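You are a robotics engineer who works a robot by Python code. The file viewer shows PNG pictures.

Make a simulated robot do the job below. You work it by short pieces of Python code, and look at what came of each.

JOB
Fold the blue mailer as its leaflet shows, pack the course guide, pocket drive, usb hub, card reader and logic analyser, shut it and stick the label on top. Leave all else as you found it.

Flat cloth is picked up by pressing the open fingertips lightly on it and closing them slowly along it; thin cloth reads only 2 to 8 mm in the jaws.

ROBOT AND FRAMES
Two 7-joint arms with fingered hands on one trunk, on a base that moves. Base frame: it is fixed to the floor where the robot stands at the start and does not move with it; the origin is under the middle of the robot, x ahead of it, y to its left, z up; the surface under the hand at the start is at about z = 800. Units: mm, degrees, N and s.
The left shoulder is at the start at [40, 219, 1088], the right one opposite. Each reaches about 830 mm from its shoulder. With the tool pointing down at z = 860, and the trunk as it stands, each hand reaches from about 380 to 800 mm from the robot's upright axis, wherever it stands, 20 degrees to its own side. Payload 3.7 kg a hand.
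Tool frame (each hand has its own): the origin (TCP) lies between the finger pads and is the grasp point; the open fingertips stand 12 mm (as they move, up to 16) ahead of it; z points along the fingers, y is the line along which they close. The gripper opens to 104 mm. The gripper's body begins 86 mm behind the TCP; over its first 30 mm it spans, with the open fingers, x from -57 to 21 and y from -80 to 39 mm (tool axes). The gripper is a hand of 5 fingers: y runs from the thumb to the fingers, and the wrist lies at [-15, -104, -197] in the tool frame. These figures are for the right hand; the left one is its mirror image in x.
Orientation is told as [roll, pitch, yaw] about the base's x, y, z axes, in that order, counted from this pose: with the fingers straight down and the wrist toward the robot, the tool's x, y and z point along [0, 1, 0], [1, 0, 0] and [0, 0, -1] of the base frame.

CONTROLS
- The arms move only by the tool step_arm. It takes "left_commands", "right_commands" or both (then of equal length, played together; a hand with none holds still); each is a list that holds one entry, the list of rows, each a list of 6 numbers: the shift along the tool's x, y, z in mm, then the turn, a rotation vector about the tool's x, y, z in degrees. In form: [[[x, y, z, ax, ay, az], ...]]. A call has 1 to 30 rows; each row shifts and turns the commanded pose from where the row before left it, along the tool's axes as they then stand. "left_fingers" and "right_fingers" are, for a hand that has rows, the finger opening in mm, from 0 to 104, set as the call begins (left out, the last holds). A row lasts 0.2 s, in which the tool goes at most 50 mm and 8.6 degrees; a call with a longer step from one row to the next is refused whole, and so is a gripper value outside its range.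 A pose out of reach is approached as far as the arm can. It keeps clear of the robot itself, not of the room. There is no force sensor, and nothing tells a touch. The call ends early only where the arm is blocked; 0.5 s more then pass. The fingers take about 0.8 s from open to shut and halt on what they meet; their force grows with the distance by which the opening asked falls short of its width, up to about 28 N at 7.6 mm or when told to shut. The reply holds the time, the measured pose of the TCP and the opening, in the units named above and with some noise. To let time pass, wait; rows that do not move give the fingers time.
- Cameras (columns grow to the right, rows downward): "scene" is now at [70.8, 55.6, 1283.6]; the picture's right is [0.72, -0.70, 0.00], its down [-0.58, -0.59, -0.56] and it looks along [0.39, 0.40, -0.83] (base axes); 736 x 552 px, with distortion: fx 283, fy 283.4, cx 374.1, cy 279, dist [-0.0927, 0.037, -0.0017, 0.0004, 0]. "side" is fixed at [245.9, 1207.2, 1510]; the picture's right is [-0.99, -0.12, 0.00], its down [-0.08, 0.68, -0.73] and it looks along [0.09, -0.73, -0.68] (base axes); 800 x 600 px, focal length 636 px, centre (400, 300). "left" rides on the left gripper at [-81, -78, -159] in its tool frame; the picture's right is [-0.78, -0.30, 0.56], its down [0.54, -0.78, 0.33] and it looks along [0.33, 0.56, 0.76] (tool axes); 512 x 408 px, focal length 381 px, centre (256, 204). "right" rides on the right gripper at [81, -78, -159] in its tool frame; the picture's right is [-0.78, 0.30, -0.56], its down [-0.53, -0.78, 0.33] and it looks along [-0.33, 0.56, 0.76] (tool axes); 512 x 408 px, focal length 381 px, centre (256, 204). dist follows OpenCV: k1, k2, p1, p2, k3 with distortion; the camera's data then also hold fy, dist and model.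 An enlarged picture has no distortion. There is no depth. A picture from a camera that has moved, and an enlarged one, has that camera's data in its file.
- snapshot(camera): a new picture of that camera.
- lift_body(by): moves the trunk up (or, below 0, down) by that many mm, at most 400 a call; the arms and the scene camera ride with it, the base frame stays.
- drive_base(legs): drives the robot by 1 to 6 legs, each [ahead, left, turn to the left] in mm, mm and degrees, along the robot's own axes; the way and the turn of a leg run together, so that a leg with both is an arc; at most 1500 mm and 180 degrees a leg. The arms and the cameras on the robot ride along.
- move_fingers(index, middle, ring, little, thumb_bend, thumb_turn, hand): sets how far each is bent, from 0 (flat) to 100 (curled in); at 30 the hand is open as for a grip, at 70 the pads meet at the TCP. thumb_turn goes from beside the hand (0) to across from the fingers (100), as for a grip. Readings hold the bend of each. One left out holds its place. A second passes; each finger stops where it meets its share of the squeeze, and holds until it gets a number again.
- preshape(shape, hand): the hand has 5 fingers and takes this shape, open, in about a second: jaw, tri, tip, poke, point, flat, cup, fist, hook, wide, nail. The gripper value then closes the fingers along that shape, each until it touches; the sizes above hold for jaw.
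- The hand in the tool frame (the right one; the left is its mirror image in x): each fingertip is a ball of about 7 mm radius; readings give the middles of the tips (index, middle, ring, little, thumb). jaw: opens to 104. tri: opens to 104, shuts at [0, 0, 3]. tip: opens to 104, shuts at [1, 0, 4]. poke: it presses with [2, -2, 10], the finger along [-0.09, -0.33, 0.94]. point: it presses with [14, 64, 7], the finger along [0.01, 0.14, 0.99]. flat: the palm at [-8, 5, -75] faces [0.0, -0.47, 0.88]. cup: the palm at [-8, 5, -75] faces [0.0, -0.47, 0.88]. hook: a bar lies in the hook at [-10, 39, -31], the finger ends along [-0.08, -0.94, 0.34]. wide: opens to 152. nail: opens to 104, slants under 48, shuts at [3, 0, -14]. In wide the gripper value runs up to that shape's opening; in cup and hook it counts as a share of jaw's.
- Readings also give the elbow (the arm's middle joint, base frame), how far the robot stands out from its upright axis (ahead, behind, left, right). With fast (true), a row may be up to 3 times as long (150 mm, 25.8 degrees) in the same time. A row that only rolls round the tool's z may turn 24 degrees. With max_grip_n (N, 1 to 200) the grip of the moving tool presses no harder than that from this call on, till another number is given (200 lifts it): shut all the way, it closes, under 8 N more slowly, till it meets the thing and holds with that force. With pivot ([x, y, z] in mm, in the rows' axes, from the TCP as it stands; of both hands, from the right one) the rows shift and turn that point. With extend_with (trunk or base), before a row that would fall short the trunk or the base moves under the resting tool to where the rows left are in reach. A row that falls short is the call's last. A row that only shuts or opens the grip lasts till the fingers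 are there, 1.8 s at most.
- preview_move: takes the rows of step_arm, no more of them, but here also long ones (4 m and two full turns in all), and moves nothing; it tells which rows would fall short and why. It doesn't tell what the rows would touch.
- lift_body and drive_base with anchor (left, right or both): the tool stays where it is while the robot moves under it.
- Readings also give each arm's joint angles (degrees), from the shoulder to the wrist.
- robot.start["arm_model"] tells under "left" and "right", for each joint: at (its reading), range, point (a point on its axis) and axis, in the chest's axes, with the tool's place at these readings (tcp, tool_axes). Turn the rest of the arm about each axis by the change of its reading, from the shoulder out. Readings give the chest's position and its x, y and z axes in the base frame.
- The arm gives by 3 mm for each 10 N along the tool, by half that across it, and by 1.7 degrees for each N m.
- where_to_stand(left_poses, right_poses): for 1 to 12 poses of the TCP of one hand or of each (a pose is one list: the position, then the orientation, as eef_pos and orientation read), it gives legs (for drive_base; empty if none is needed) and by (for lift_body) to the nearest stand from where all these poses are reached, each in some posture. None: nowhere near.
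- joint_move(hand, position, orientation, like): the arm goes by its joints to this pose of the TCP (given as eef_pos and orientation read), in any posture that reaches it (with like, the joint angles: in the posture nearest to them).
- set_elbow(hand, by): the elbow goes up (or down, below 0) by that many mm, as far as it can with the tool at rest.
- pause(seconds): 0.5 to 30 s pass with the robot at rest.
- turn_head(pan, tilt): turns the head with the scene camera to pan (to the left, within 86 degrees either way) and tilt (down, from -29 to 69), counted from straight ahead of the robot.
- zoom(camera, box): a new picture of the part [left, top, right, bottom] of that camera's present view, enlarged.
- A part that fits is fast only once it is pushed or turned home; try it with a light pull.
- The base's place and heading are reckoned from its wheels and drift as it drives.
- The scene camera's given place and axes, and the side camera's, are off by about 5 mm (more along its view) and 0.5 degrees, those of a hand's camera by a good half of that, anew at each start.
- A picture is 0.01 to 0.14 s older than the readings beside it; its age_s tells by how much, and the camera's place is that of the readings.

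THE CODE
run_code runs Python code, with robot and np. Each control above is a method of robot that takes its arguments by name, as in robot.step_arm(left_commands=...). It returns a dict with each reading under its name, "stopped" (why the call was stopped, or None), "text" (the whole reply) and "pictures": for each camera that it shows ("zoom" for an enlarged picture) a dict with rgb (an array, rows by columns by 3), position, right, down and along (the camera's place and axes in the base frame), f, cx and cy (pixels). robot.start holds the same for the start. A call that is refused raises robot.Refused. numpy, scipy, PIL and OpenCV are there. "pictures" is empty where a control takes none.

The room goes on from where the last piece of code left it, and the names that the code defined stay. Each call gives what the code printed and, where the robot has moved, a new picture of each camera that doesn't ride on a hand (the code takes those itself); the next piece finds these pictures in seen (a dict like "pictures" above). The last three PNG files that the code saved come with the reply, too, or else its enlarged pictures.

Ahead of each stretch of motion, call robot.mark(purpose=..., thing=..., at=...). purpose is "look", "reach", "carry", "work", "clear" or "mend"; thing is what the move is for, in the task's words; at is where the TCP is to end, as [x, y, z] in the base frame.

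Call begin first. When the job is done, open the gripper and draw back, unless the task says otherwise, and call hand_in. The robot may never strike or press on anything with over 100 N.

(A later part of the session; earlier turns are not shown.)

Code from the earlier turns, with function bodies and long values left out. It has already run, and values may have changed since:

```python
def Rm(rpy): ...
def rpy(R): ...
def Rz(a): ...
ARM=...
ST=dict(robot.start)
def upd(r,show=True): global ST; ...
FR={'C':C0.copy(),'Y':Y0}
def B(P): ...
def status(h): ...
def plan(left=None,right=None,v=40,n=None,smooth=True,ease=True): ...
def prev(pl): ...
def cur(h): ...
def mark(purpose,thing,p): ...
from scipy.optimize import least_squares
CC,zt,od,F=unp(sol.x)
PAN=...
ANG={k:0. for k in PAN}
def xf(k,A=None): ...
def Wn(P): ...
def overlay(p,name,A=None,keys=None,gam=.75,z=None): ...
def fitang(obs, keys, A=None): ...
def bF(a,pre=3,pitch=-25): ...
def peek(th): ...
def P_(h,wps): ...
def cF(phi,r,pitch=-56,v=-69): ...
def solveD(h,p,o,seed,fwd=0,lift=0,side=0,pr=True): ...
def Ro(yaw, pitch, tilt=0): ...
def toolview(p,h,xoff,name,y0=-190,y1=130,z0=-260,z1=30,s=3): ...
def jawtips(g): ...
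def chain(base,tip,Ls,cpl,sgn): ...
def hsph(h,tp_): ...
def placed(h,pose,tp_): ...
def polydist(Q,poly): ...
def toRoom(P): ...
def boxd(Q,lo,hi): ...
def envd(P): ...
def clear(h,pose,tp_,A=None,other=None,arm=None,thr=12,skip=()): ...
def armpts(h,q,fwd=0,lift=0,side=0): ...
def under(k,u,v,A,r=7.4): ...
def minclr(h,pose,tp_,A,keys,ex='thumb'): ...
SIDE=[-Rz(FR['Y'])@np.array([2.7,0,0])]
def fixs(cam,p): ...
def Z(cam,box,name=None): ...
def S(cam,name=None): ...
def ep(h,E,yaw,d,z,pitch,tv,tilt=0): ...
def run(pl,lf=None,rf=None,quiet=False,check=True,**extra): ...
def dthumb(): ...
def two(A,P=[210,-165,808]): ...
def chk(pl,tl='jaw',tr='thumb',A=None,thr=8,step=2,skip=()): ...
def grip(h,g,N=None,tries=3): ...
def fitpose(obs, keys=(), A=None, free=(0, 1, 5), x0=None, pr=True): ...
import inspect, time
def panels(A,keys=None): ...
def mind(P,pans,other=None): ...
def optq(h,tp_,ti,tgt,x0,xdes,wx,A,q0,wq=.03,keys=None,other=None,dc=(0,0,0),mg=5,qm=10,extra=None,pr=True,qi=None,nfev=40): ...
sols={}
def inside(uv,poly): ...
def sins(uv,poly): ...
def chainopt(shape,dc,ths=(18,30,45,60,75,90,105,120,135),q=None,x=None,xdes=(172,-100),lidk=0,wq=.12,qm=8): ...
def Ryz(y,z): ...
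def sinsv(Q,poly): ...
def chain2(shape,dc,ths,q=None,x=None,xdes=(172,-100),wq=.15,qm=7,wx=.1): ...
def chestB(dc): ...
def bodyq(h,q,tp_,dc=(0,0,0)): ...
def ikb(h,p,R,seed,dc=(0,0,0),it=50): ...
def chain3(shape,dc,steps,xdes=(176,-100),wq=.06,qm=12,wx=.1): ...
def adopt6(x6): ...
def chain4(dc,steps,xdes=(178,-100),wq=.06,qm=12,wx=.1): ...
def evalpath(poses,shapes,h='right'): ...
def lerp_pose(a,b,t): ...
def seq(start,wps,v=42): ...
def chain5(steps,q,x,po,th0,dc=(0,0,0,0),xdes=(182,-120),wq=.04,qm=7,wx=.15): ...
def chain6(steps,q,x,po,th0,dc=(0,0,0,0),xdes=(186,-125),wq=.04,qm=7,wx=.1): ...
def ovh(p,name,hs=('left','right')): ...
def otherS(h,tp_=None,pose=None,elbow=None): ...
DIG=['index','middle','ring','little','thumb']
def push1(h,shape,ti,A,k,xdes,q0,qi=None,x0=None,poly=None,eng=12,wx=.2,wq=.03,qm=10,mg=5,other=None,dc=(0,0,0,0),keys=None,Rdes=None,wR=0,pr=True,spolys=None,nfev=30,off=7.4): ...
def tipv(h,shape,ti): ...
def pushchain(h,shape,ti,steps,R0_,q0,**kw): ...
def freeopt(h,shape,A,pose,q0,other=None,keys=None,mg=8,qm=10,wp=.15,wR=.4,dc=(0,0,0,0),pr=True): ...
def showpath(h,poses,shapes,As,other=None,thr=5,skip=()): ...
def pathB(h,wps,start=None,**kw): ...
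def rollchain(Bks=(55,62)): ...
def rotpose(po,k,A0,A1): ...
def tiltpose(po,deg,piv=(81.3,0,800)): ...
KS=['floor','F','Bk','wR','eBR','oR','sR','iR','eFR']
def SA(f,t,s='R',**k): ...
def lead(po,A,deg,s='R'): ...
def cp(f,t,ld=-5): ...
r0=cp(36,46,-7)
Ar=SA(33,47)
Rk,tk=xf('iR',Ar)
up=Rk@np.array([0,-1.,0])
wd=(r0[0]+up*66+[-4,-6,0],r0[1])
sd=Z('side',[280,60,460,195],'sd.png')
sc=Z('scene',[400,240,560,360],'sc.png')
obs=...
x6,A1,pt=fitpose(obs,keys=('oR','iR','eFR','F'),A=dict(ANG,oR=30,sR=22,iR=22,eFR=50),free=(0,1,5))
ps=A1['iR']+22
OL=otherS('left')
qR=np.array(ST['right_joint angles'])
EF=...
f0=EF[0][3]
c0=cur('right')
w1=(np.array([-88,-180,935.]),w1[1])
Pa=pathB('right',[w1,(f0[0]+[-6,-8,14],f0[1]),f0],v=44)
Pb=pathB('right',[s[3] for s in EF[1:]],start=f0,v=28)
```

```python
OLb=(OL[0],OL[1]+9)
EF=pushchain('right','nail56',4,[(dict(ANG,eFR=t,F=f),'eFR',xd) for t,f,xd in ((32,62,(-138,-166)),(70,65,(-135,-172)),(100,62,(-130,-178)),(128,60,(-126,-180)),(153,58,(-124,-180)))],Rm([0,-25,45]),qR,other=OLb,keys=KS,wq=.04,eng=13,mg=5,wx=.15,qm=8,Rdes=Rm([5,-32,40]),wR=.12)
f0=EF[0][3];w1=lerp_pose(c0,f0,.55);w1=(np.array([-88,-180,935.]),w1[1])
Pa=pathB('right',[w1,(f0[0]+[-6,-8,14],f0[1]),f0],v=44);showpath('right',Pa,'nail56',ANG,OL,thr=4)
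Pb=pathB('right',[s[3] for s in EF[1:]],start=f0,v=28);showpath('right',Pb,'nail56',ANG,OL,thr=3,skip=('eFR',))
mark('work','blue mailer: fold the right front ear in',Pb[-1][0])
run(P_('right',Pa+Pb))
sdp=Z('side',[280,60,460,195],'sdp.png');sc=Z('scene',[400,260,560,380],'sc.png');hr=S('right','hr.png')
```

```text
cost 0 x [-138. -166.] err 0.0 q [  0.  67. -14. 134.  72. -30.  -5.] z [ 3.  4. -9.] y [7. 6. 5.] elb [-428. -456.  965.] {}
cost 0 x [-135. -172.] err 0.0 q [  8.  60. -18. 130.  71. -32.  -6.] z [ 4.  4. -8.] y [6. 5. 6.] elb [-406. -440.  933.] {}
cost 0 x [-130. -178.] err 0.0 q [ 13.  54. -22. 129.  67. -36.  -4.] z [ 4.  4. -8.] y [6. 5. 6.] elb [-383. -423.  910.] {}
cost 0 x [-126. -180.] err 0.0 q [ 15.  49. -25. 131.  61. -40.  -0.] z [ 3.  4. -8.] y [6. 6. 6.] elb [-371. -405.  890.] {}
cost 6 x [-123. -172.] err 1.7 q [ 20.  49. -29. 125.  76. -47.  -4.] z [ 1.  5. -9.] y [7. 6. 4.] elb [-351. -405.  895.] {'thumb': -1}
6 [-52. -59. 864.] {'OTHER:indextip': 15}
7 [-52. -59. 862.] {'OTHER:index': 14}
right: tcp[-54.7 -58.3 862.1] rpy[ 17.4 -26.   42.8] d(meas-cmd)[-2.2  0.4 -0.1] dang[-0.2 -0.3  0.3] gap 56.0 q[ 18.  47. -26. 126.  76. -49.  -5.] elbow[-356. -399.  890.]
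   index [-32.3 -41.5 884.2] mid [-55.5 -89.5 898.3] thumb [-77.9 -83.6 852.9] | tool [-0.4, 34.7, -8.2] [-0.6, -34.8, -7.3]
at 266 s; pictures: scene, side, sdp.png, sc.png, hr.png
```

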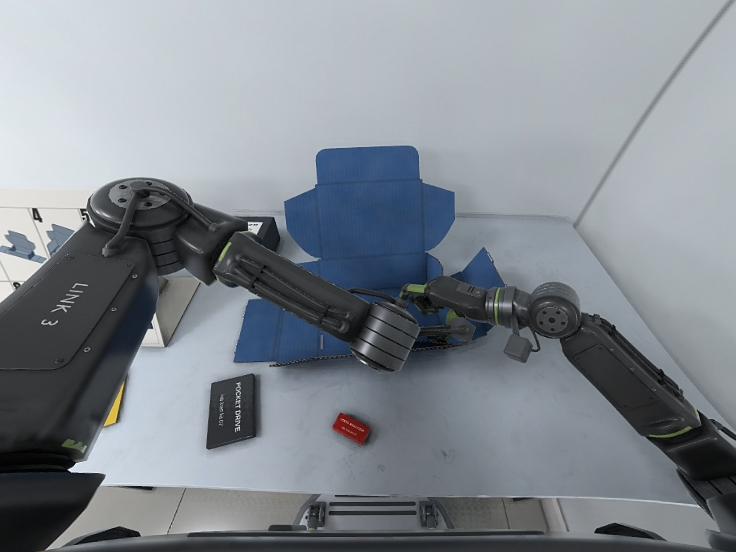

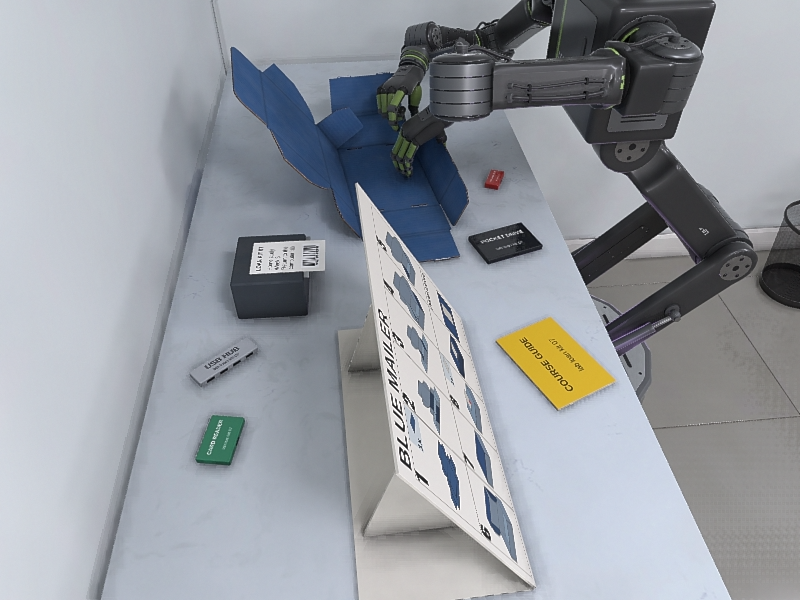

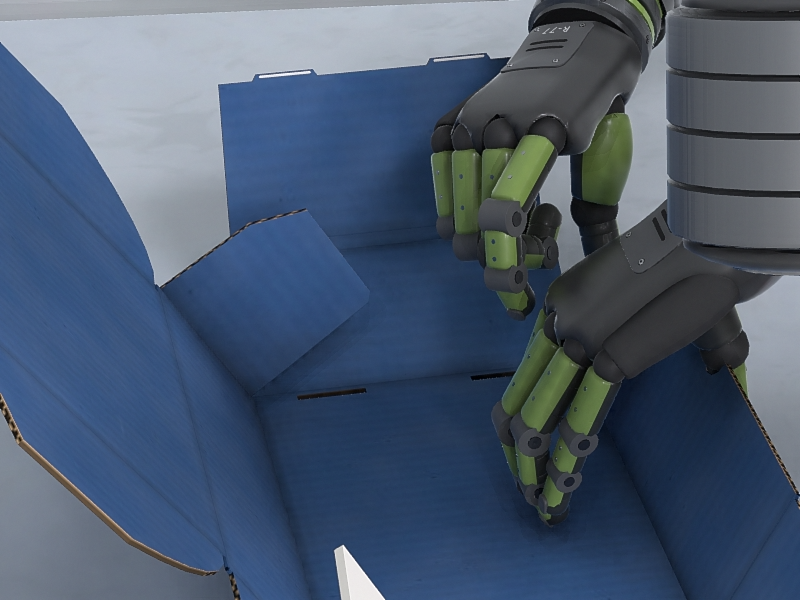

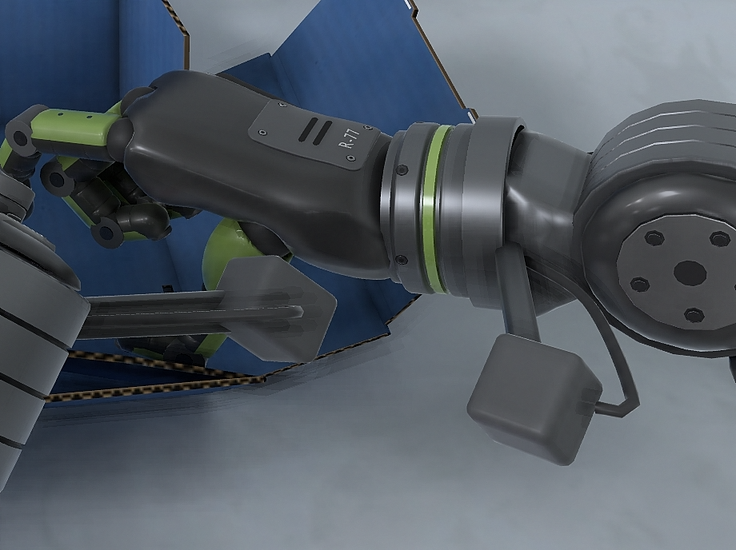

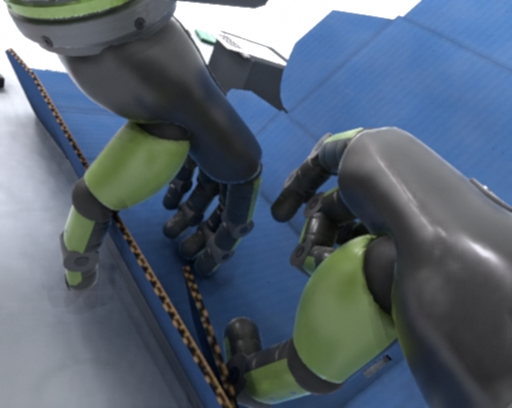

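```python
KL=['floor','F','Bk','lid','tuck','wL','eBL','oL','iL','eFL']
def kopt(shape,A,R0_,th0,ix0,fi=0,seed=[30,40,-30,90,100,-50,-30],pr=True,wth=.05):
    h='left';ti=tipv(h,shape,fi);S_,N=hsph(h,shape);dg=np.array([n.startswith(DIG[fi]) for n in N]);r=S_[dg,3]
    sp=[(xf(kk,A),PAN[kk][3]) for kk in ['Bk','eBL','wL','lid']]
    def ex(p,R,x):
        ball=p+R@ti;o=[ball-under('Bk',x[2],x[3],A),[max(0,x[3]-116)*2,max(0,x[2]-172),max(0,125-x[2]),max(0,-68-x[0])]]
        return np.concatenate(o)
    qi=ikb(h,np.array([*th0,809])-R0_@tipv(h,shape,4),R0_,seed)[0];x0=np.r_[th0,ix0]
    S2,N2=hsph(h,shape)
    pans=panels(A,KL);lo,hi=ARM[h]['rng'].T;tv=tipv(h,shape,4)
    def f(x,full=False):
        q=x[:7];p,R,P,r,N=bodyq(h,q,shape);b1=p+R@tv;b2=p+R@ti;d=mind(P,pans)-r
        near=np.minimum(np.linalg.norm(P-b1,axis=1),np.linalg.norm(P-b2,axis=1));m=np.where(r>14,8,np.clip((near-14)/5,-2,4));pen=np.maximum(0,m-d);pen[near<3]=0
        if full: return p,R,{str(n):round(float(d[(N==n)&(near>=3)].min())) for n in set(N[(pen>1)&(near>=3)])},P
        return np.r_[b1-[x[7],x[8],809.5],ex(p,R,x[7:]),pen*.7,np.maximum(0,10-np.minimum(q-lo,hi-q))*.6,(q-qi)*.02,(x[7:]-x0)*wth]
    s=least_squares(f,np.r_[qi,x0],x_scale=np.r_[np.ones(7),3,3,3,3],max_nfev=40,diff_step=1e-4);p,R,col,P=f(s.x,True)
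    if pr: print('cost %.0f'%s.cost,'x',np.round(s.x[7:]),'q',np.round(s.x[:7]),'z',np.round(R[:,2]*10),'y',np.round(R[:,1]*10),'elb',np.round(P[-6]),col)
    return (p,R),s.x
for eb in (0,84):
  for shape,fi in(('nail',0),('jaw',0),('jaw',1)):
    for R0_ in (Ryz([.86,-.27,.41],[0,-.83,-.55]),Ryz([.7,-.6,.45],[-.3,-.7,-.6]),Ryz([.9,0,.45],[.3,-.8,-.5])):
        print(eb,shape,fi,end=' ');sols['K',eb,shape,fi,round(R0_[1,1],1)]=kopt(shape,dict(ANG,Bk=90,eBL=eb,lid=0,F=73),R0_,[-10,140],[145,108],fi)
```

```text
0 nail 0 cost 18 x [ -9. 121. 150. 116.] q [  3.  42. -24. 112.  92. -10.  -5.] z [ 2. -9. -4.] y [ 9. -0.  5.] elb [-328.  473.  854.] {'index': -4}
0 nail 0 cost 121 x [ 25. 200. 139. 116.] q [ 30.  38. -22.  83. 110. -69. -35.] z [-3. -6. -7.] y [ 6. -7.  4.] elb [-215.  446.  884.] {'middle': -8, 'middletip': -3, 'ringtip': 0, 'ring': -2}
0 nail 0 cost 19 x [ 36. 168. 165.  97.] q [  8.  40. -32. 127.  -6. -33.  22.] z [ 7. -2. -7.] y [ 4. -6.  7.] elb [-305.  461.  850.] {'index': -7}
0 jaw 0 cost 10 x [ -2. 160. 149. 116.] q [ 11.  40. -17. 101. 109. -40. -21.] z [-0. -8. -5.] y [ 8. -3.  5.] elb [-290.  465.  858.] {'index': -1}
0 jaw 0 cost 2 x [  7. 169. 152. 111.] q [ 23.  38. -24.  82. 129. -58. -37.] z [-3. -9. -4.] y [ 7. -5.  5.] elb [-241.  448.  868.] {}
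0 jaw 0 cost 33 x [ -9. 148. 151. 117.] q [  3.  39. -15. 119.  57. -31.  17.] z [ 2. -7. -7.] y [ 8. -2.  5.] elb [-325.  464.  847.] {'middle': 2, 'index': -5, 'ring': 2}
0 jaw 1 cost 69 x [ -4. 163. 135. 117.] q [ 14.  41. -19.  98. 113. -44. -23.] z [-1. -8. -5.] y [ 8. -4.  4.] elb [-279.  466.  863.] {'index': -3, 'indextip': -1, 'palm': 6}
0 jaw 1 cost 21 x [ 12. 191. 125. 111.] q [ 33.  28. -18.  64. 118. -84. -30.] z [-5. -7. -4.] y [ 7. -7.  4.] elb [-195.  400.  868.] {'index': -1, 'indextip': -4}
0 jaw 1 cost 26 x [ -6. 165. 148. 116.] q [ 13.  43. -20.  98. 122. -43. -38.] z [-1. -8. -5.] y [ 7. -4.  6.] elb [-283.  474.  868.] {'middle': -2, 'index': -1, 'indextip': -2, 'palm': 7}
84 nail 0 cost 0 x [-12. 143. 138. 116.] q [  7.  42. -19. 108.  96. -30.  -6.] z [ 0. -8. -5.] y [ 9. -2.  4.] elb [-307.  471.  858.] {}
84 nail 0 cost 0 x [ -6. 149. 136. 102.] q [ 19.  41. -27.  91. 127. -46. -28.] z [-2. -9. -4.] y [ 8. -4.  4.] elb [-260.  462.  869.] {}
84 nail 0 cost 1 x [-15. 138. 135. 116.] q [  6.  41. -19. 111.  83. -29.   7.] z [ 1. -8. -6.] y [ 9. -2.  4.] elb [-312.  471.  856.] {}
84 jaw 0 cost 0 x [-13. 146. 140. 116.] q [  8.  42. -19. 106. 103. -31.  -9.] z [ 0. -9. -5.] y [ 9. -2.  4.] elb [-305.  473.  860.] {}
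84 jaw 0 cost 1 x [-14. 147. 137. 116.] q [ 14.  51. -31. 107. 106. -22.  -6.] z [-0. -9. -5.] y [ 9. -2.  4.] elb [-287.  503.  897.] {}
84 jaw 0 cost 1 x [-17. 142. 134. 116.] q [  6.  41. -18. 110.  86. -31.   7.] z [ 0. -8. -5.] y [ 9. -2.  3.] elb [-311.  471.  856.] {}
84 jaw 1 cost 21 x [ -5. 174. 124. 116.] q [ 22.  39. -24.  83. 126. -59. -27.] z [-3. -9. -4.] y [ 8. -5.  4.] elb [-247.  452.  868.] {'index': -3, 'indextip': -3}
84 jaw 1 cost 19 x [ 14. 165. 125.  83.] q [ 35.  26. -21.  64. 117. -83. -30.] z [-6. -7. -4.] y [ 6. -7.  4.] elb [-185.  387.  869.] {'index': -1, 'indextip': -4}
84 jaw 1 cost 23 x [-18. 116. 146. 116.] q [  1.  41. -24. 116.  66.  -8.  17.] z [ 3. -8. -5.] y [ 8. -0.  6.] elb [-336.  472.  852.] {'middle': -4, 'index': -2, 'indextip': -6}
at 266 s; pictures: none, as the robot has not moved
```

```python
best=[]
for th0 in ([20,170],[30,175],[38,185],[30,195],[45,170]):
    print(th0)
    a=kopt('jaw',dict(ANG,Bk=55,eBL=0,lid=-3,F=73),Ryz([.8,-.45,.4],[-.2,-.8,-.5]),th0,[150,112],0,wth=np.array([1,1,.05,.05]))
    for g in (100,88,76):
        print('   g',g,end=' ');b=kopt(jawtips(g),dict(ANG,Bk=91,eBL=0,lid=0,F=73),a[0][1],th0,[150,110],0,wth=np.array([1,1,.05,.05]));sols['K2',tuple(th0),g]=(a,b)
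```

```text
[20, 170]
cost 36 x [ 22. 169. 146. 116.] q [ 21.  42. -23. 105.  76. -45.   7.] z [ 0. -6. -8.] y [ 9. -4.  3.] elb [-255.  469.  877.] {'middle': -1, 'index': -7}
   g 100 cost 51 x [ 17. 171. 154. 117.] q [ 23.  59. -42. 112.  88. -12.  -8.] z [ 2. -7. -7.] y [ 7. -4.  6.] elb [-270.  529.  942.] {'middle': 1, 'index': -4}
   g 88 cost 122 x [ 20. 170. 147. 116.] q [ 15.  52. -30. 119.  48. -26.  15.] z [ 3. -5. -8.] y [ 7. -5.  6.] elb [-282.  507.  903.] {'middle': -9, 'index': -6, 'ring': 3}
   g 76 cost 4 x [ 21. 169. 125. 116.] q [ 23.  43. -25.  96. 101. -50. -15.] z [-2. -7. -7.] y [ 8. -5.  3.] elb [-247.  471.  884.] {}
[30, 175]
cost 15 x [ 32. 174. 152. 116.] q [ 25.  37. -21.  85. 110. -55. -18.] z [-2. -8. -5.] y [ 8. -4.  3.] elb [-235.  443.  868.] {'index': -3}
   g 100 cost 4 x [ 29. 176. 161. 112.] q [ 29.  33. -21.  72. 128. -72. -47.] z [-3. -8. -5.] y [ 6. -5.  6.] elb [-213.  422.  867.] {'forearm': 6, 'index': 1}
   g 88 cost 0 x [ 30. 175. 144. 111.] q [ 26.  36. -20.  84. 114. -63. -37.] z [-2. -8. -6.] y [ 6. -6.  5.] elb [-230.  439.  868.] {}
   g 76 cost 1 x [ 30. 175. 125. 116.] q [ 25.  36. -18.  90. 100. -62. -23.] z [-2. -7. -7.] y [ 7. -6.  4.] elb [-233.  442.  868.] {}
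[38, 185]
cost 6 x [ 38. 184. 149. 116.] q [ 32.  29. -17.  68. 113. -74. -24.] z [-4. -8. -4.] y [ 8. -5.  3.] elb [-200.  406.  867.] {'forearm': 6, 'index': 0, 'palm': 7}
   g 100 cost 17 x [ 39. 185. 168. 116.] q [ 36.  21.  -8.  56. 115. -93. -49.] z [-4. -8. -4.] y [ 5. -6.  7.] elb [-178.  365.  865.] {'elbow': 5, 'wrist': 1}
   g 88 cost 0 x [ 38. 185. 145. 116.] q [ 31.  30. -16.  72. 114. -77. -41.] z [-3. -7. -6.] y [ 5. -7.  5.] elb [-203.  411.  868.] {}
   g 76 cost 6 x [ 38. 185. 127. 117.] q [ 35.  26. -15.  64. 108. -86. -32.] z [-5. -7. -5.] y [ 6. -7.  4.] elb [-185.  390.  871.] {'thumb': 1}
[30, 195]
cost 27 x [ 32. 193. 140. 116.] q [ 34.  26. -14.  61. 110. -82. -21.] z [-5. -8. -4.] y [ 8. -6.  2.] elb [-188.  389.  867.] {'forearm': 7, 'index': 1, 'littletip': 1, 'palm': 4}
   g 100 cost 0 x [ 30. 195. 146. 114.] q [ 33.  27. -13.  67. 110. -86. -37.] z [-4. -7. -5.] y [ 6. -7.  5.] elb [-190.  394.  868.] {}
   g 88 cost 2 x [ 30. 194. 125. 116.] q [ 36.  28. -17.  66. 107. -86. -29.] z [-5. -7. -6.] y [ 6. -7.  3.] elb [-183.  399.  877.] {}
   g 76 cost 34 x [ 33. 192. 124. 117.] q [ 36.  28. -17.  66. 107. -85. -29.] z [-5. -7. -6.] y [ 6. -7.  3.] elb [-184.  398.  876.] {}
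[45, 170]
cost 19 x [ 43. 171. 156. 116.] q [ 29.  33. -22.  72. 122. -63. -27.] z [-3. -9. -4.] y [ 8. -5.  4.] elb [-215.  424.  868.] {'index': 0, 'wrist': 7}
   g 100 cost 18 x [ 44. 172. 172. 113.] q [ 30.  32. -21.  70. 130. -73. -57.] z [-2. -9. -5.] y [ 5. -5.  7.] elb [-209.  417.  867.] {'forearm': 6, 'index': 1, 'thumb': 1}
   g 88 cost 2 x [ 45. 170. 164. 116.] q [ 28.  34. -22.  74. 131. -68. -58.] z [-2. -9. -5.] y [ 5. -5.  7.] elb [-219.  428.  868.] {'thumb': 1}
   g 76 cost 1 x [ 45. 170. 147. 116.] q [ 25.  36. -21.  82. 120. -61. -48.] z [-1. -8. -6.] y [ 5. -6.  6.] elb [-231.  440.  868.] {}
at 266 s; pictures: none, as the robot has not moved
```

```python
ANG.update(eFR=88,F=62,Bk=57)
HR=(np.array([-12,-28,808.]),Rm([0,0,80]))
for Ax in (ANG,dict(ANG,Bk=90,F=90,lid=0)): print(clear('right',HR,'nail',Ax,thr=10))
qH,e,mg,P=ikb('right',HR[0],HR[1],ST['right_joint angles']);print(np.round(qH),mg,P[3])
ORh=otherS('right','nail',HR,P[3]);ORh=(ORh[0],ORh[1]+8)
qL=np.array(ST['left_joint angles']);KL2=KL+['eFR','eBR']
def mir(R): M=np.diag([1,-1,1.]);return M@R@np.diag([-1,1,1.])
for nm,shape,ti,R0_ in [('LF thumb60',jawtips(60),4,Rm([0,-28,-45])),('LF thumb104','jaw',4,Rm([-10,-25,-30])),('LF thumb v',jawtips(40),4,Rm([0,-10,-30]))]:
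    print(nm)
    sols[nm]=pushchain('left',shape,ti,[(dict(ANG,eFL=t,F=f),'eFL',xd) for t,f,xd in ((-15,62,(-125,180)),(25,72,(-125,180)),(65,68,(-125,180)),(100,62,(-125,180)),(128,60,(-124,180)),(153,58,(-124,180)))],R0_,qL,other=ORh,keys=KL2,wq=.04,eng=15,mg=5,wx=.15,qm=8,Rdes=R0_,wR=.1)
for nm,shape,ti,R0_ in [('LB index','jaw',0,Ryz([9,-2,0],[-1,-7,-7])),('LB index2','jaw',0,Ryz([9,-2,-3],[-3,-8,-5])),('LB mid','jaw',1,Ryz([9,-2,0],[-1,-7,-7]))]:
    print(nm)
    sols[nm]=pushchain('left',shape,ti,[(dict(ANG,eBL=t,Bk=b,eFL=88),'eBL',(120,180)) for t,b in ((-10,57),(20,66),(50,65),(80,60),(105,57),(130,55),(155,54))],R0_,qL,other=ORh,keys=KL2,wq=.04,eng=15,mg=5,wx=.15,qm=8)
```

```text
{'floor:indextip': -4, 'floor:thumbtip': -4, 'table:indextip': -1, 'table:thumbtip': -1, 'floor:thumb': 2, 'floor:index': 4, 'table:thumb': 5, 'table:index': 7}
{'floor:indextip': -4, 'floor:thumbtip': -4, 'table:indextip': -1, 'table:thumbtip': -1, 'floor:thumb': 2, 'floor:index': 4, 'table:thumb': 5, 'table:index': 7}
[ 56.  34. -61. 102.  81. -70. -29.] 41.82330741113175 [-205.2 -349.8  948.2]
LF thumb60
cost 9 x [-133.  186.] err 1.7 q [  76.   85. -111.  139.  -21.   -3.  102.] z [ 1. -6. -8.] y [ 6. -6.  5.] elb [-305.  580. 1078.] {'thumb': 0}
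cost 1 x [-124.  181.] err 0.0 q [  80.   81. -110.  136.  -22.   -8.   99.] z [ 2. -5. -8.] y [ 6. -6.  5.] elb [-283.  574. 1077.] {}
cost 1 x [-124.  180.] err 0.0 q [  83.   75. -111.  136.  -17.  -17.   97.] z [ 3. -5. -8.] y [ 6. -6.  6.] elb [-247.  561. 1077.] {}
cost 1 x [-124.  180.] err 0.0 q [  88.   67. -113.  136.  -10.  -23.   94.] z [ 3. -5. -8.] y [ 6. -6.  6.] elb [-208.  540. 1083.] {}
cost 1 x [-123.  181.] err 0.0 q [  91.   59. -116.  136.   -3.  -29.   93.] z [ 2. -5. -9.] y [ 6. -6.  5.] elb [-174.  516. 1091.] {}
cost 1 x [-123.  180.] err 0.0 q [  86.   56. -110.  137.    3.  -31.   86.] z [ 2. -5. -9.] y [ 6. -7.  5.] elb [-162.  505. 1074.] {}
LF thumb104
cost 53 x [-135.  188.] err 6.7 q [  81.   84. -115.  136.    8.   -9.  111.] z [-1. -7. -7.] y [10. -2.  2.] elb [-299.  579. 1079.] {'thumb': -3}
cost 2 x [-129.  183.] err 0.3 q [  86.   79. -113.  137.   -5.  -16.  100.] z [ 2. -5. -8.] y [ 7. -5.  5.] elb [-267.  569. 1083.] {}
cost 1 x [-125.  180.] err 0.0 q [  91.   69. -114.  136.    1.  -29.   97.] z [ 3. -5. -8.] y [ 7. -5.  5.] elb [-219.  547. 1089.] {}
cost 0 x [-125.  180.] err 0.0 q [  94.   60. -113.  136.    7.  -38.   97.] z [ 2. -4. -9.] y [ 8. -5.  4.] elb [-177.  518. 1098.] {}
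cost 0 x [-124.  180.] err 0.0 q [  94.   53. -113.  136.   10.  -45.   98.] z [ 2. -4. -9.] y [ 8. -5.  4.] elb [-147.  490. 1101.] {}
cost 1 x [-123.  179.] err 0.2 q [  87.   49. -107.  136.   14.  -52.   99.] z [ 2. -4. -9.] y [ 8. -4.  3.] elb [-135.  476. 1078.] {}
LF thumb v
cost 12 x [-133.  186.] err 0.6 q [  86.   86. -121.  138.   18.   -5.   78.] z [-0. -6. -8.] y [ 8. -5.  3.] elb [-307.  581. 1082.] {}
cost 3 x [-122.  181.] err 0.1 q [ 101.   76. -125.  137.   36.  -22.   67.] z [ 0. -4. -9.] y [ 8. -6.  3.] elb [-252.  563. 1102.] {}
cost 1 x [-124.  181.] err 0.0 q [ 106.   61. -121.  136.   40.  -40.   72.] z [  1.  -2. -10.] y [ 8. -6.  2.] elb [-185.  522. 1132.] {}
cost 0 x [-125.  180.] err 0.0 q [ 105.   50. -117.  136.   40.  -51.   80.] z [  1.  -1. -10.] y [ 8. -5.  1.] elb [-144.  482. 1144.] {}
cost 0 x [-124.  180.] err 0.0 q [ 104.   43. -115.  136.   38.  -58.   87.] z [  1.  -1. -10.] y [ 8. -5.  1.] elb [-118.  449. 1144.] {}
cost 1 x [-124.  180.] err 0.3 q [ 102.   40. -115.  134.   42.  -54.   86.] z [  0.  -1. -10.] y [ 8. -6.  1.] elb [-109.  436. 1141.] {}
LB index
cost 48 x [134. 188.] err 6.6 q [  94.   66. -127.  105.   48.    5.   90.] z [-0. -7. -7.] y [10. -1.  1.] elb [-207.  540. 1093.] {'index': -4}
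cost 1 x [122. 185.] err 0.2 q [  93.   70. -131.  108.   47.   17.   95.] z [-1. -9. -5.] y [10. -1.  1.] elb [-226.  551. 1089.] {}
cost 0 x [120. 180.] err 0.0 q [  93.   71. -131.  111.   47.   19.   95.] z [-1. -9. -4.] y [10. -2.  1.] elb [-229.  553. 1088.] {}
cost 0 x [120. 180.] err 0.0 q [  93.   69. -130.  113.   47.   19.   95.] z [-2. -9. -4.] y [10. -2.  1.] elb [-219.  547. 1090.] {}
cost 0 x [120. 180.] err 0.0 q [  93.   65. -129.  112.   47.   18.   95.] z [-2. -9. -4.] y [10. -3.  1.] elb [-201.  536. 1091.] {}
cost 0 x [120. 179.] err 0.1 q [  97.   61. -125.  117.   41.   -3.   93.] z [-2. -7. -7.] y [ 9. -3.  1.] elb [-184.  524. 1105.] {}
cost 3 x [121. 177.] err 0.5 q [ 109.   39. -125.  124.   41.  -51.   83.] z [  1.   0. -10.] y [ 9. -5.  1.] elb [-114.  434. 1169.] {}
LB index2
cost 7 x [133. 185.] err 1.9 q [  87.   58. -101.   87.  127.  -50.   41.] z [-5. -7. -5.] y [ 8. -1. -6.] elb [-166.  509. 1083.] {'index': -1}
cost 0 x [120. 180.] err 0.0 q [  88.   60. -101.   91.  128.  -55.   40.] z [-5. -7. -5.] y [ 8. -2. -6.] elb [-178.  519. 1086.] {}
cost 0 x [120. 180.] err 0.0 q [  89.   61. -101.   94.  130.  -57.   40.] z [-6. -7. -4.] y [ 7. -2. -6.] elb [-181.  521. 1088.] {}
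cost 0 x [120. 180.] err 0.0 q [  89.   59. -100.   96.  130.  -57.   40.] z [-6. -6. -4.] y [ 7. -3. -6.] elb [-172.  515. 1089.] {}
cost 0 x [120. 180.] err 0.0 q [ 89.  56. -99.  96. 130. -55.  40.] z [-6. -6. -4.] y [ 7. -3. -6.] elb [-160.  504. 1088.] {}
cost 0 x [120. 180.] err 0.0 q [ 88.  53. -99.  94. 130. -52.  40.] z [-6. -6. -4.] y [ 7. -3. -6.] elb [-146.  490. 1084.] {}
cost 0 x [120. 180.] err 0.1 q [  87.   49. -100.   91.  132.  -49.   49.] z [-6. -7. -3.] y [ 7. -2. -7.] elb [-134.  476. 1080.] {}
LB mid
cost 37 x [136. 178.] err 1.6 q [ 105.   59. -140.   99.   29.   20.  102.] z [-1. -7. -7.] y [ 9. -4.  2.] elb [-177.  517. 1127.] {'middle': -3, 'index': -4, 'indextip': -7}
cost 4 x [131. 184.] err 0.7 q [ 107.   65. -139.  102.   14.   25.   95.] z [-1. -6. -8.] y [ 7. -6.  3.] elb [-206.  538. 1122.] {'middle': -1, 'index': 1, 'indextip': 0}
cost 7 x [121. 186.] err 1.4 q [  96.   75. -125.  123.    5.   -4.   94.] z [ 1. -5. -9.] y [ 8. -5.  4.] elb [-249.  562. 1095.] {'middle': 0, 'index': 0}
cost 9 x [121. 186.] err 2.0 q [  93.   67. -122.  137.   -1.  -41.   96.] z [ 3. -3. -9.] y [ 8. -4.  4.] elb [-209.  541. 1091.] {'middle': -1, 'index': -2}
cost 5 x [120. 186.] err 1.0 q [  89.   68. -116.  112.   -5.   15.   93.] z [ 0. -5. -8.] y [ 5. -7.  5.] elb [-212.  543. 1084.] {'indextip': -1}
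cost 0 x [120. 180.] err 0.1 q [  86.   64. -114.  114.   -2.    5.  100.] z [ 0. -6. -8.] y [ 7. -6.  4.] elb [-194.  530. 1078.] {}
cost 2 x [122. 178.] err 1.0 q [  93.   56. -119.  122.    7.  -23.   98.] z [ 1. -4. -9.] y [ 8. -5.  4.] elb [-161.  504. 1094.] {'ringtip': -1}
at 266 s; pictures: none, as the robot has not moved
```

```python
rel=lerp_pose(EF[2][3],EF[1][3],.45)
hov=(np.array([-18,-75,925.]),Rm([0,-8,72]))
wR_=[EF[3][3],rel,(rel[0]+[4,-6,48],lerp_pose(rel,hov,.3)[1]),hov]
pL=cur('left')[0]
wL_=[(pL+[-4,0,30],[0,-4,-2]),(np.array([-92,45,856.]),[0,-8,-10]),(np.array([-92,95,858.]),[0,-8,-15])]
pl=plan(left=wL_,right=wR_,v=40)
PRb=[(B(p),Rz(-FR['Y'])@R) for p,R in pl['right']];PLb=[(B(p),Rz(-FR['Y'])@R) for p,R in pl['left']]
for i,(a,b) in enumerate(zip(PRb,PLb)):
    c=clear('right',a,'nail56',ANG,other=('left',b,jawtips(72)),thr=4,skip=('eFR',));d=clear('left',b,jawtips(72),ANG,thr=3)
    if c or d: print(i,c,d)
mark('clear','blue mailer: right front ear',hov[0])
run(pl)
r=upd(robot.drive_base(legs=[[-80,0,0]],anchor='both'));print(ST['robot x, y, heading'],ST['time_s']);status('left');status('right')
sd=Z('side',[280,80,500,245],'sd.png');sc=Z('scene',[220,200,520,425],'sc.png');hr=S('right','hr.png')
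```

```text
0 {} {'F:thumb': -10, 'floor:middletip': -1, 'floor:indextip': -1, 'table:middletip': 2, 'table:indextip': 2, 'floor:ringtip': 3}
1 {} {'F:thumb': -5}
2 {} {'F:thumb': 2}
Traceback (most recent call last):
  File "code136", line 13, in <module>
    run(pl)
    ~~~^^^^
  File "code56", line 8, in run
    if 'fall short' in pv['text']: raise RuntimeError(pv['text'][:700])
                                   ^^^^^^^^^^^^^^^^^^^^^^^^^^^^^^^^^^^^
RuntimeError: left hand would fall short: row 9, 10, 11 (row 9: joint 4 at its end (1 is at the shoulder); short by 6.0 mm and 1.0 degrees; the last pose is in reach with the trunk moved by 50.0 mm; with extend_with the robot looks for a place from which the rows are in reach)
left fingertips at the last pose, as now bent (base frame): [[332.0, 149.0, 860.0], [327.0, 166.0, 859.0], [318.0, 182.0, 862.0], [317.0, 196.0, 874.0], [254.0, 150.0, 850.0]]
right fingertips at the last pose, as now bent (base frame): [[417.0, 49.0, 937.0], [427.0, 5.0, 970.0], [443.0, 2.0, 978.0], [454.0, 0.0, 985.0], [419.0, -21.0, 928.0]]
at 266 s; pictures: scene, side
```

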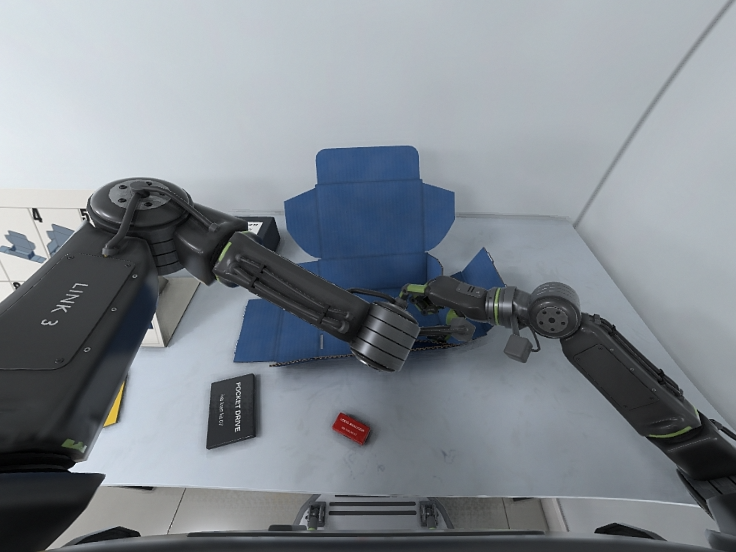

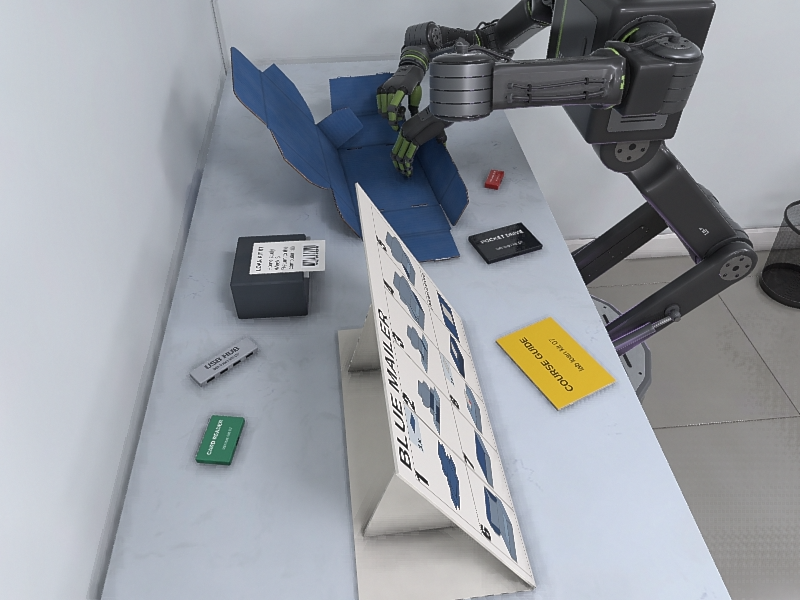

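```python
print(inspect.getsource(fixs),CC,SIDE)
wL_=[(pL+[-4,0,30],[0,-4,-2]),(np.array([-90,40,854.]),[0,-6,-8])]
pl=plan(left=wL_,right=wR_,v=42)
mark('clear','blue mailer: right front ear',hov[0])
run(pl)
r=upd(robot.drive_base(legs=[[-80,0,0]],anchor='both'));print(ST['robot x, y, heading'],ST['time_s']);status('left');status('right')
sd=Z('side',[280,80,500,245],'sd.png');sc=Z('scene',[220,200,520,425],'sc.png');hr=S('right','hr.png')
```

```text
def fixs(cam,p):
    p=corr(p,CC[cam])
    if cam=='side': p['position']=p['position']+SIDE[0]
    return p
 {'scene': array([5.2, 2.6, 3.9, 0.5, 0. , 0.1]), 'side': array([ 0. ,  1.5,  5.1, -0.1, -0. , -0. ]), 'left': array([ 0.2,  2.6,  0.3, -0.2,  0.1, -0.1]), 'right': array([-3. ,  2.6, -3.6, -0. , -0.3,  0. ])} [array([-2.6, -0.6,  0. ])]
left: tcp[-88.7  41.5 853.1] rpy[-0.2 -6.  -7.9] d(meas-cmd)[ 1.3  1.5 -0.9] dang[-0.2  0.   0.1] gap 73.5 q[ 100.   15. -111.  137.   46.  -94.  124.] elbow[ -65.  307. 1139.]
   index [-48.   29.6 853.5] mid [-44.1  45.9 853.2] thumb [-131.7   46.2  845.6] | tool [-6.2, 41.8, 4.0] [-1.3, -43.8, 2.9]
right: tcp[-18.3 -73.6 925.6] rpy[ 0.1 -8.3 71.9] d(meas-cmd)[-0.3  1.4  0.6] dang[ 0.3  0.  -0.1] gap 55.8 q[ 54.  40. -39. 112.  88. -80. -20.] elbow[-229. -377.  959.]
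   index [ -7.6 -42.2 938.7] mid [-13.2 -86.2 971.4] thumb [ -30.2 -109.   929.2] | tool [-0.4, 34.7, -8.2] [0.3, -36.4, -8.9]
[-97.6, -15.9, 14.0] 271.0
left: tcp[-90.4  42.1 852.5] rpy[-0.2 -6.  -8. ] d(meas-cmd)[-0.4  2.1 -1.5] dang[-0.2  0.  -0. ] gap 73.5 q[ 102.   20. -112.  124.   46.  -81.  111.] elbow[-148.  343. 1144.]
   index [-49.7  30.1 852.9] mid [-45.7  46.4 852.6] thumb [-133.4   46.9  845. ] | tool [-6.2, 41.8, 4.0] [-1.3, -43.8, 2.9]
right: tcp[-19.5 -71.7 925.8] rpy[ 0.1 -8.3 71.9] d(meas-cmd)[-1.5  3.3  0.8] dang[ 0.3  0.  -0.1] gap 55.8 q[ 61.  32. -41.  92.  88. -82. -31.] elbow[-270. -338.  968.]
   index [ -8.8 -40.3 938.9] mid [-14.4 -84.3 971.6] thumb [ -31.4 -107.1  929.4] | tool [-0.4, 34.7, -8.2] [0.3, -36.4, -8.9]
at 271 s; pictures: scene, side, sd.png, sc.png, hr.png
```

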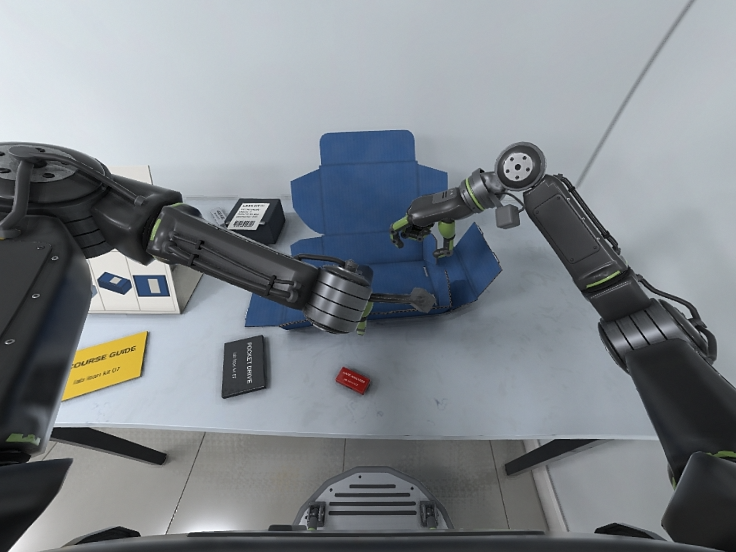

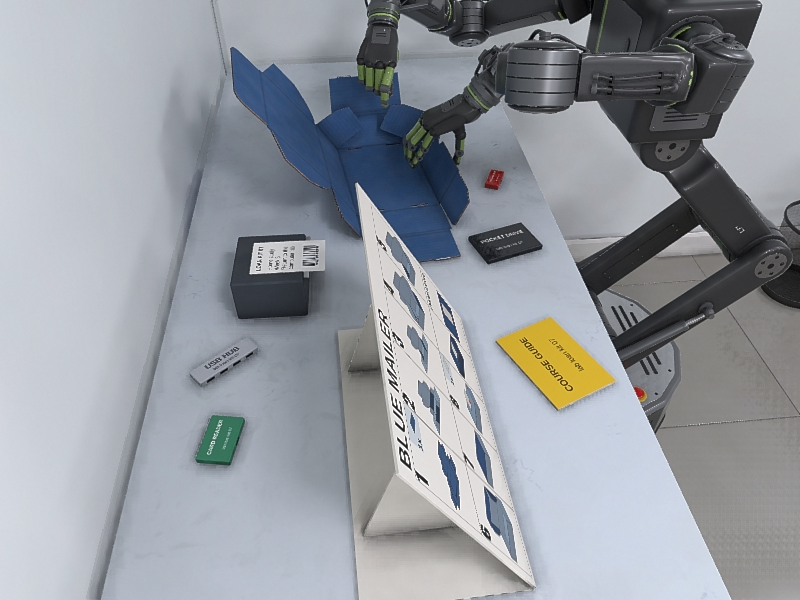

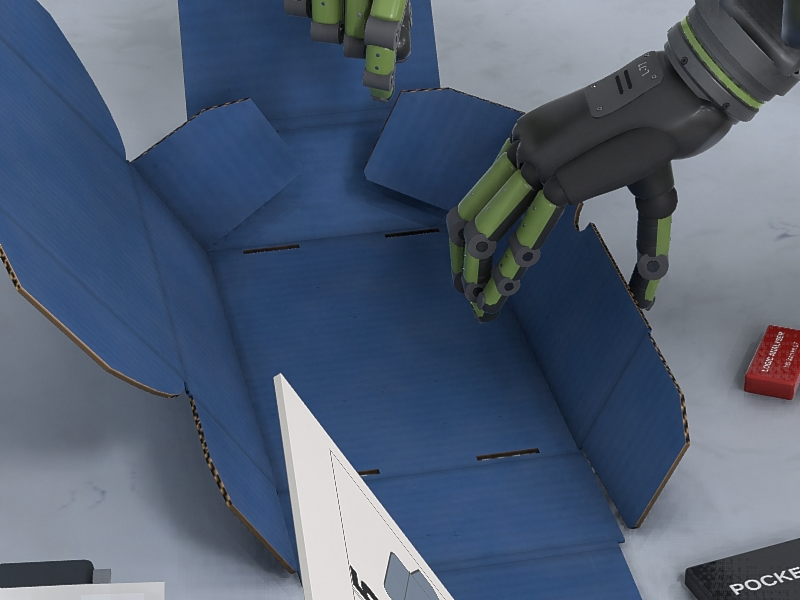

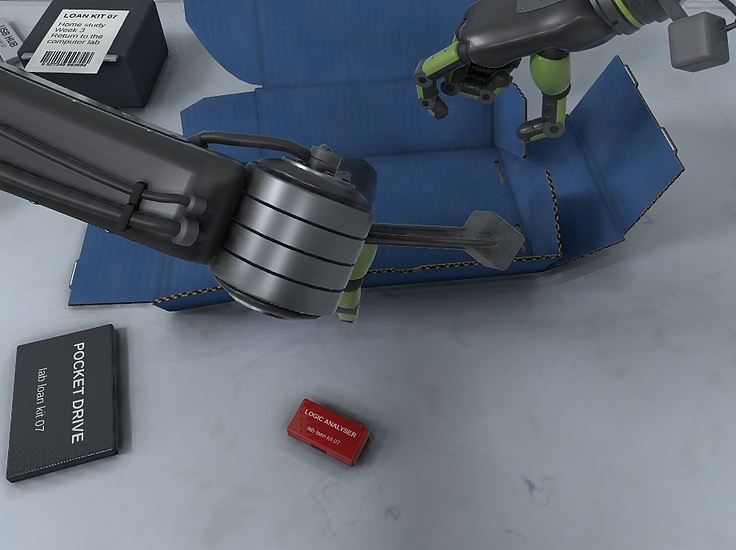

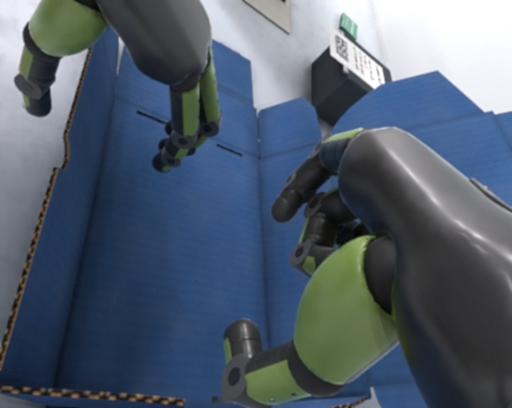

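```python
o1=[(sc,(68,306),'iL',(-75.7,287.3)),(sc,(617,56),'iR',(75.7,-287.3)),(sc,(684,170),'iR',(-75.7,-287.3)),(sc,(625,240),'oR',(-82.8,-205)),(sc,(497,161),'floor',(60,-120)),(sc,(504,184),'floor',(26,-120)),(sc,(560,257),'F',(-160,-123.5)),(sc,(548,171),'eFR',(-142,-200.5)),(sc,(153,301),'eFL',(-142,200.5)),(sc,(181,110),'eBL',(142,200.5)),
(hr,(137,112),'floor',(-60,120)),(hr,(217,145),'floor',(26,120)),(hr,(243,155),'floor',(60,120))]
o2=[(sd,(243,252),'floor',(60,-120)),(sd,(299,246),'floor',(26,-120)),(sd,(385,236),'floor',(-26,-120)),(sd,(439,231),'floor',(-60,-120)),(sd,(380,471),'floor',(26,120)),(sd,(476,459),'floor',(-26,120)),(sd,(539,451),'floor',(-60,120)),(sd,(690,441),'eFL',(-142,200.5)),(sd,(401,91),'eFR',(-142,-200.5)),(sd,(365,177),'eFR',(-86,-200.5)),(sd,(250,97),'eBR',(142,-200.5)),(sd,(20,289),'wL',(287,184)),(sd,(230,503),'eBL',(142,200.5))]
xa,Aa,_=fitpose(o1,keys=('F','eFR','oR'),free=(0,1,5));xb,Ab,_=fitpose(o2,keys=('F','eFR','Bk'),free=(0,1,5))
```

```text
pose [ 0.7 -0.7  0.   0.   0.   0.1] {'F': 61.8, 'eFR': 85.2, 'oR': 29.7} res [ 0.5 -1.2  1.2 -0.7  0.  -0.2 -0.7 -0.8  0.5 -0.4  1.   0.4  2.4 -0.2 -0.  -0.1 -2.1 -0.1 -1.3  1.   0.8 -1.3 -0.6 -1.1 -0.   0.2]
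pose [-0.4 -1.3  0.   0.   0.  -0. ] {'F': 63.4, 'eFR': 86.8, 'Bk': 56.8} res [ 0.2 -0.5  0.4 -0.7 -0.1 -0.4  0.6 -1.2  0.   0.6  0.4  0.3  0.1  0.3 -2.6  1.2  1.5  0.6 -1.3 -0.7 -1.4  0.2  0.7  0.3  1.5  0.3]
at 271 s; pictures: none, as the robot has not moved
```

```python
ANG.update(eFR=86,F=62,Bk=57,eFL=-4)
qH,e,mg,P=ikb('right',HR[0],HR[1],ST['right_joint angles']);ORh=otherS('right','nail',HR,P[3]);ORh=(ORh[0],ORh[1]+8)
qL=np.array(ST['left_joint angles']);J60=jawtips(60)
LF=pushchain('left',J60,0,[(dict(ANG,eFL=t,F=f),'eFL',xd) for t,f,xd in ((-18,62,(-130,170)),(25,74,(-130,170)),(60,73,(-130,172)),(90,69,(-130,172)),(118,68,(-130,172)))],Rm([0,0,-25]),qL,other=ORh,keys=KL2,wq=.04,eng=15,mg=5,wx=.2,qm=8,Rdes=Rm([0,0,-15]),wR=.15)
for s in LF: print(np.round(s[3][0]),np.round(rpy(s[3][1])))
for nm,R0_ in [('LB index',Ryz([9,-2,-1],[-1,-7,-7])),('LB index2',Ryz([9,-2,-3],[-3,-8,-5]))]:
    print(nm)
    sols[nm]=pushchain('left','jaw',0,[(dict(ANG,eBL=t,Bk=b,eFL=88,F=73),'eBL',(124,180)) for t,b in ((-10,57),(20,66),(50,65),(80,60),(105,57),(132,54),(158,52))],R0_,qL,other=ORh,keys=KL2,wq=.05,eng=15,mg=5,wx=.15,qm=8,Rdes=R0_,wR=.08)
```

```text
cost 47 x [-141.  168.] err 2.1 q [ 113.   66. -127.  141.   54.  -43.   30.] z [  2.   1. -10.] y [ 5. -9. -0.] elb [-289.  546. 1137.] {'middle': 0, 'index': -3, 'middletip': -2}
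cost 65 x [-140.  171.] err 1.1 q [ 102.   74. -116.  135.   55.  -34.   16.] z [  3.  -0. -10.] y [ 4. -9.  2.] elb [-320.  566. 1105.] {'middle': -4, 'index': -3, 'middletip': -7}
cost 11 x [-136.  176.] err 1.7 q [  94.   69. -109.  135.   42.  -44.   80.] z [ 0. -3. -9.] y [ 9. -3.  1.] elb [-294.  553. 1095.] {'index': -1}
cost 2 x [-130.  172.] err 0.5 q [  97.   56. -107.  134.   46.  -60.   87.] z [  0.  -2. -10.] y [10. -2.  0.] elb [-237.  509. 1110.] {'index': 1}
cost 0 x [-130.  172.] err 0.0 q [ 100.   44. -107.  131.   50.  -70.   88.] z [  0.  -0. -10.] y [10. -3.  0.] elb [-196.  460. 1128.] {}
[-144.  198.  851.] [ 12.   0. -61.]
[-99. 207. 863.] [ 16.  -9. -64.]
[-92. 177. 863.] [-17.  -7. -18.]
[-88. 149. 866.] [-11.  -3. -14.]
[-90. 125. 868.] [ -2.  -1. -16.]
LB index
cost 20 x [135. 180.] err 3.3 q [ 105.   40. -140.   70.    0.   38.  164.] z [-4. -7. -7.] y [ 9. -3. -2.] elb [-190.  447. 1142.] {'index': -2}
cost 1 x [125. 180.] err 0.1 q [ 107.   48. -139.   81.   -1.   35.  160.] z [-4. -7. -6.] y [ 9. -3. -2.] elb [-216.  483. 1141.] {}
cost 1 x [124. 180.] err 0.0 q [ 110.   53. -139.   92.   -3.   25.  157.] z [-3. -7. -6.] y [ 9. -3. -1.] elb [-235.  501. 1145.] {}
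cost 1 x [124. 180.] err 0.0 q [ 111.   53. -138.  100.   -3.   16.  157.] z [-3. -7. -7.] y [10. -3. -1.] elb [-237.  502. 1150.] {}
cost 0 x [124. 180.] err 0.0 q [ 111.   50. -138.  103.   -2.    7.  158.] z [-2. -7. -7.] y [10. -2. -1.] elb [-227.  491. 1154.] {}
cost 1 x [124. 178.] err 0.1 q [ 109.   44. -136.   97.   -4.   11.  155.] z [-2. -6. -7.] y [ 9. -3. -0.] elb [-207.  467. 1155.] {}
cost 17 x [123. 150.] err 1.6 q [ 110.   40. -139.  107.    5.  -23.  135.] z [ 1. -4. -9.] y [ 9. -2.  2.] elb [-194.  445. 1162.] {'middletip': -1, 'ringtip': 3}
LB index2
cost 7 x [134. 183.] err 1.6 q [ 81.  42. -88.  59. 126. -64.  32.] z [-5. -7. -5.] y [ 8. -1. -6.] elb [-192.  453. 1054.] {'index': -1}
cost 1 x [124. 180.] err 0.0 q [ 76.  51. -82.  74. 125. -59.  29.] z [-5. -7. -5.] y [ 9. -2. -5.] elb [-225.  493. 1041.] {}
cost 1 x [124. 180.] err 0.0 q [ 72.  56. -80.  83. 126. -52.  28.] z [-5. -7. -5.] y [ 9. -3. -4.] elb [-246.  512. 1037.] {}
cost 0 x [124. 180.] err 0.0 q [ 71.  57. -80.  89. 125. -46.  29.] z [-4. -8. -5.] y [ 9. -3. -3.] elb [-251.  515. 1034.] {}
cost 0 x [124. 180.] err 0.0 q [ 71.  56. -81.  91. 123. -41.  32.] z [-4. -8. -5.] y [ 9. -3. -3.] elb [-245.  510. 1031.] {}
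cost 0 x [124. 180.] err 0.0 q [ 68.  51. -77.  89. 119. -40.  36.] z [-4. -8. -4.] y [ 9. -3. -3.] elb [-233.  493. 1014.] {}
cost 2 x [124. 179.] err 0.3 q [ 78.  43. -84.  82. 113. -49.  57.] z [-4. -8. -4.] y [ 8. -1. -5.] elb [-197.  457. 1041.] {}
at 271 s; pictures: none, as the robot has not moved
```

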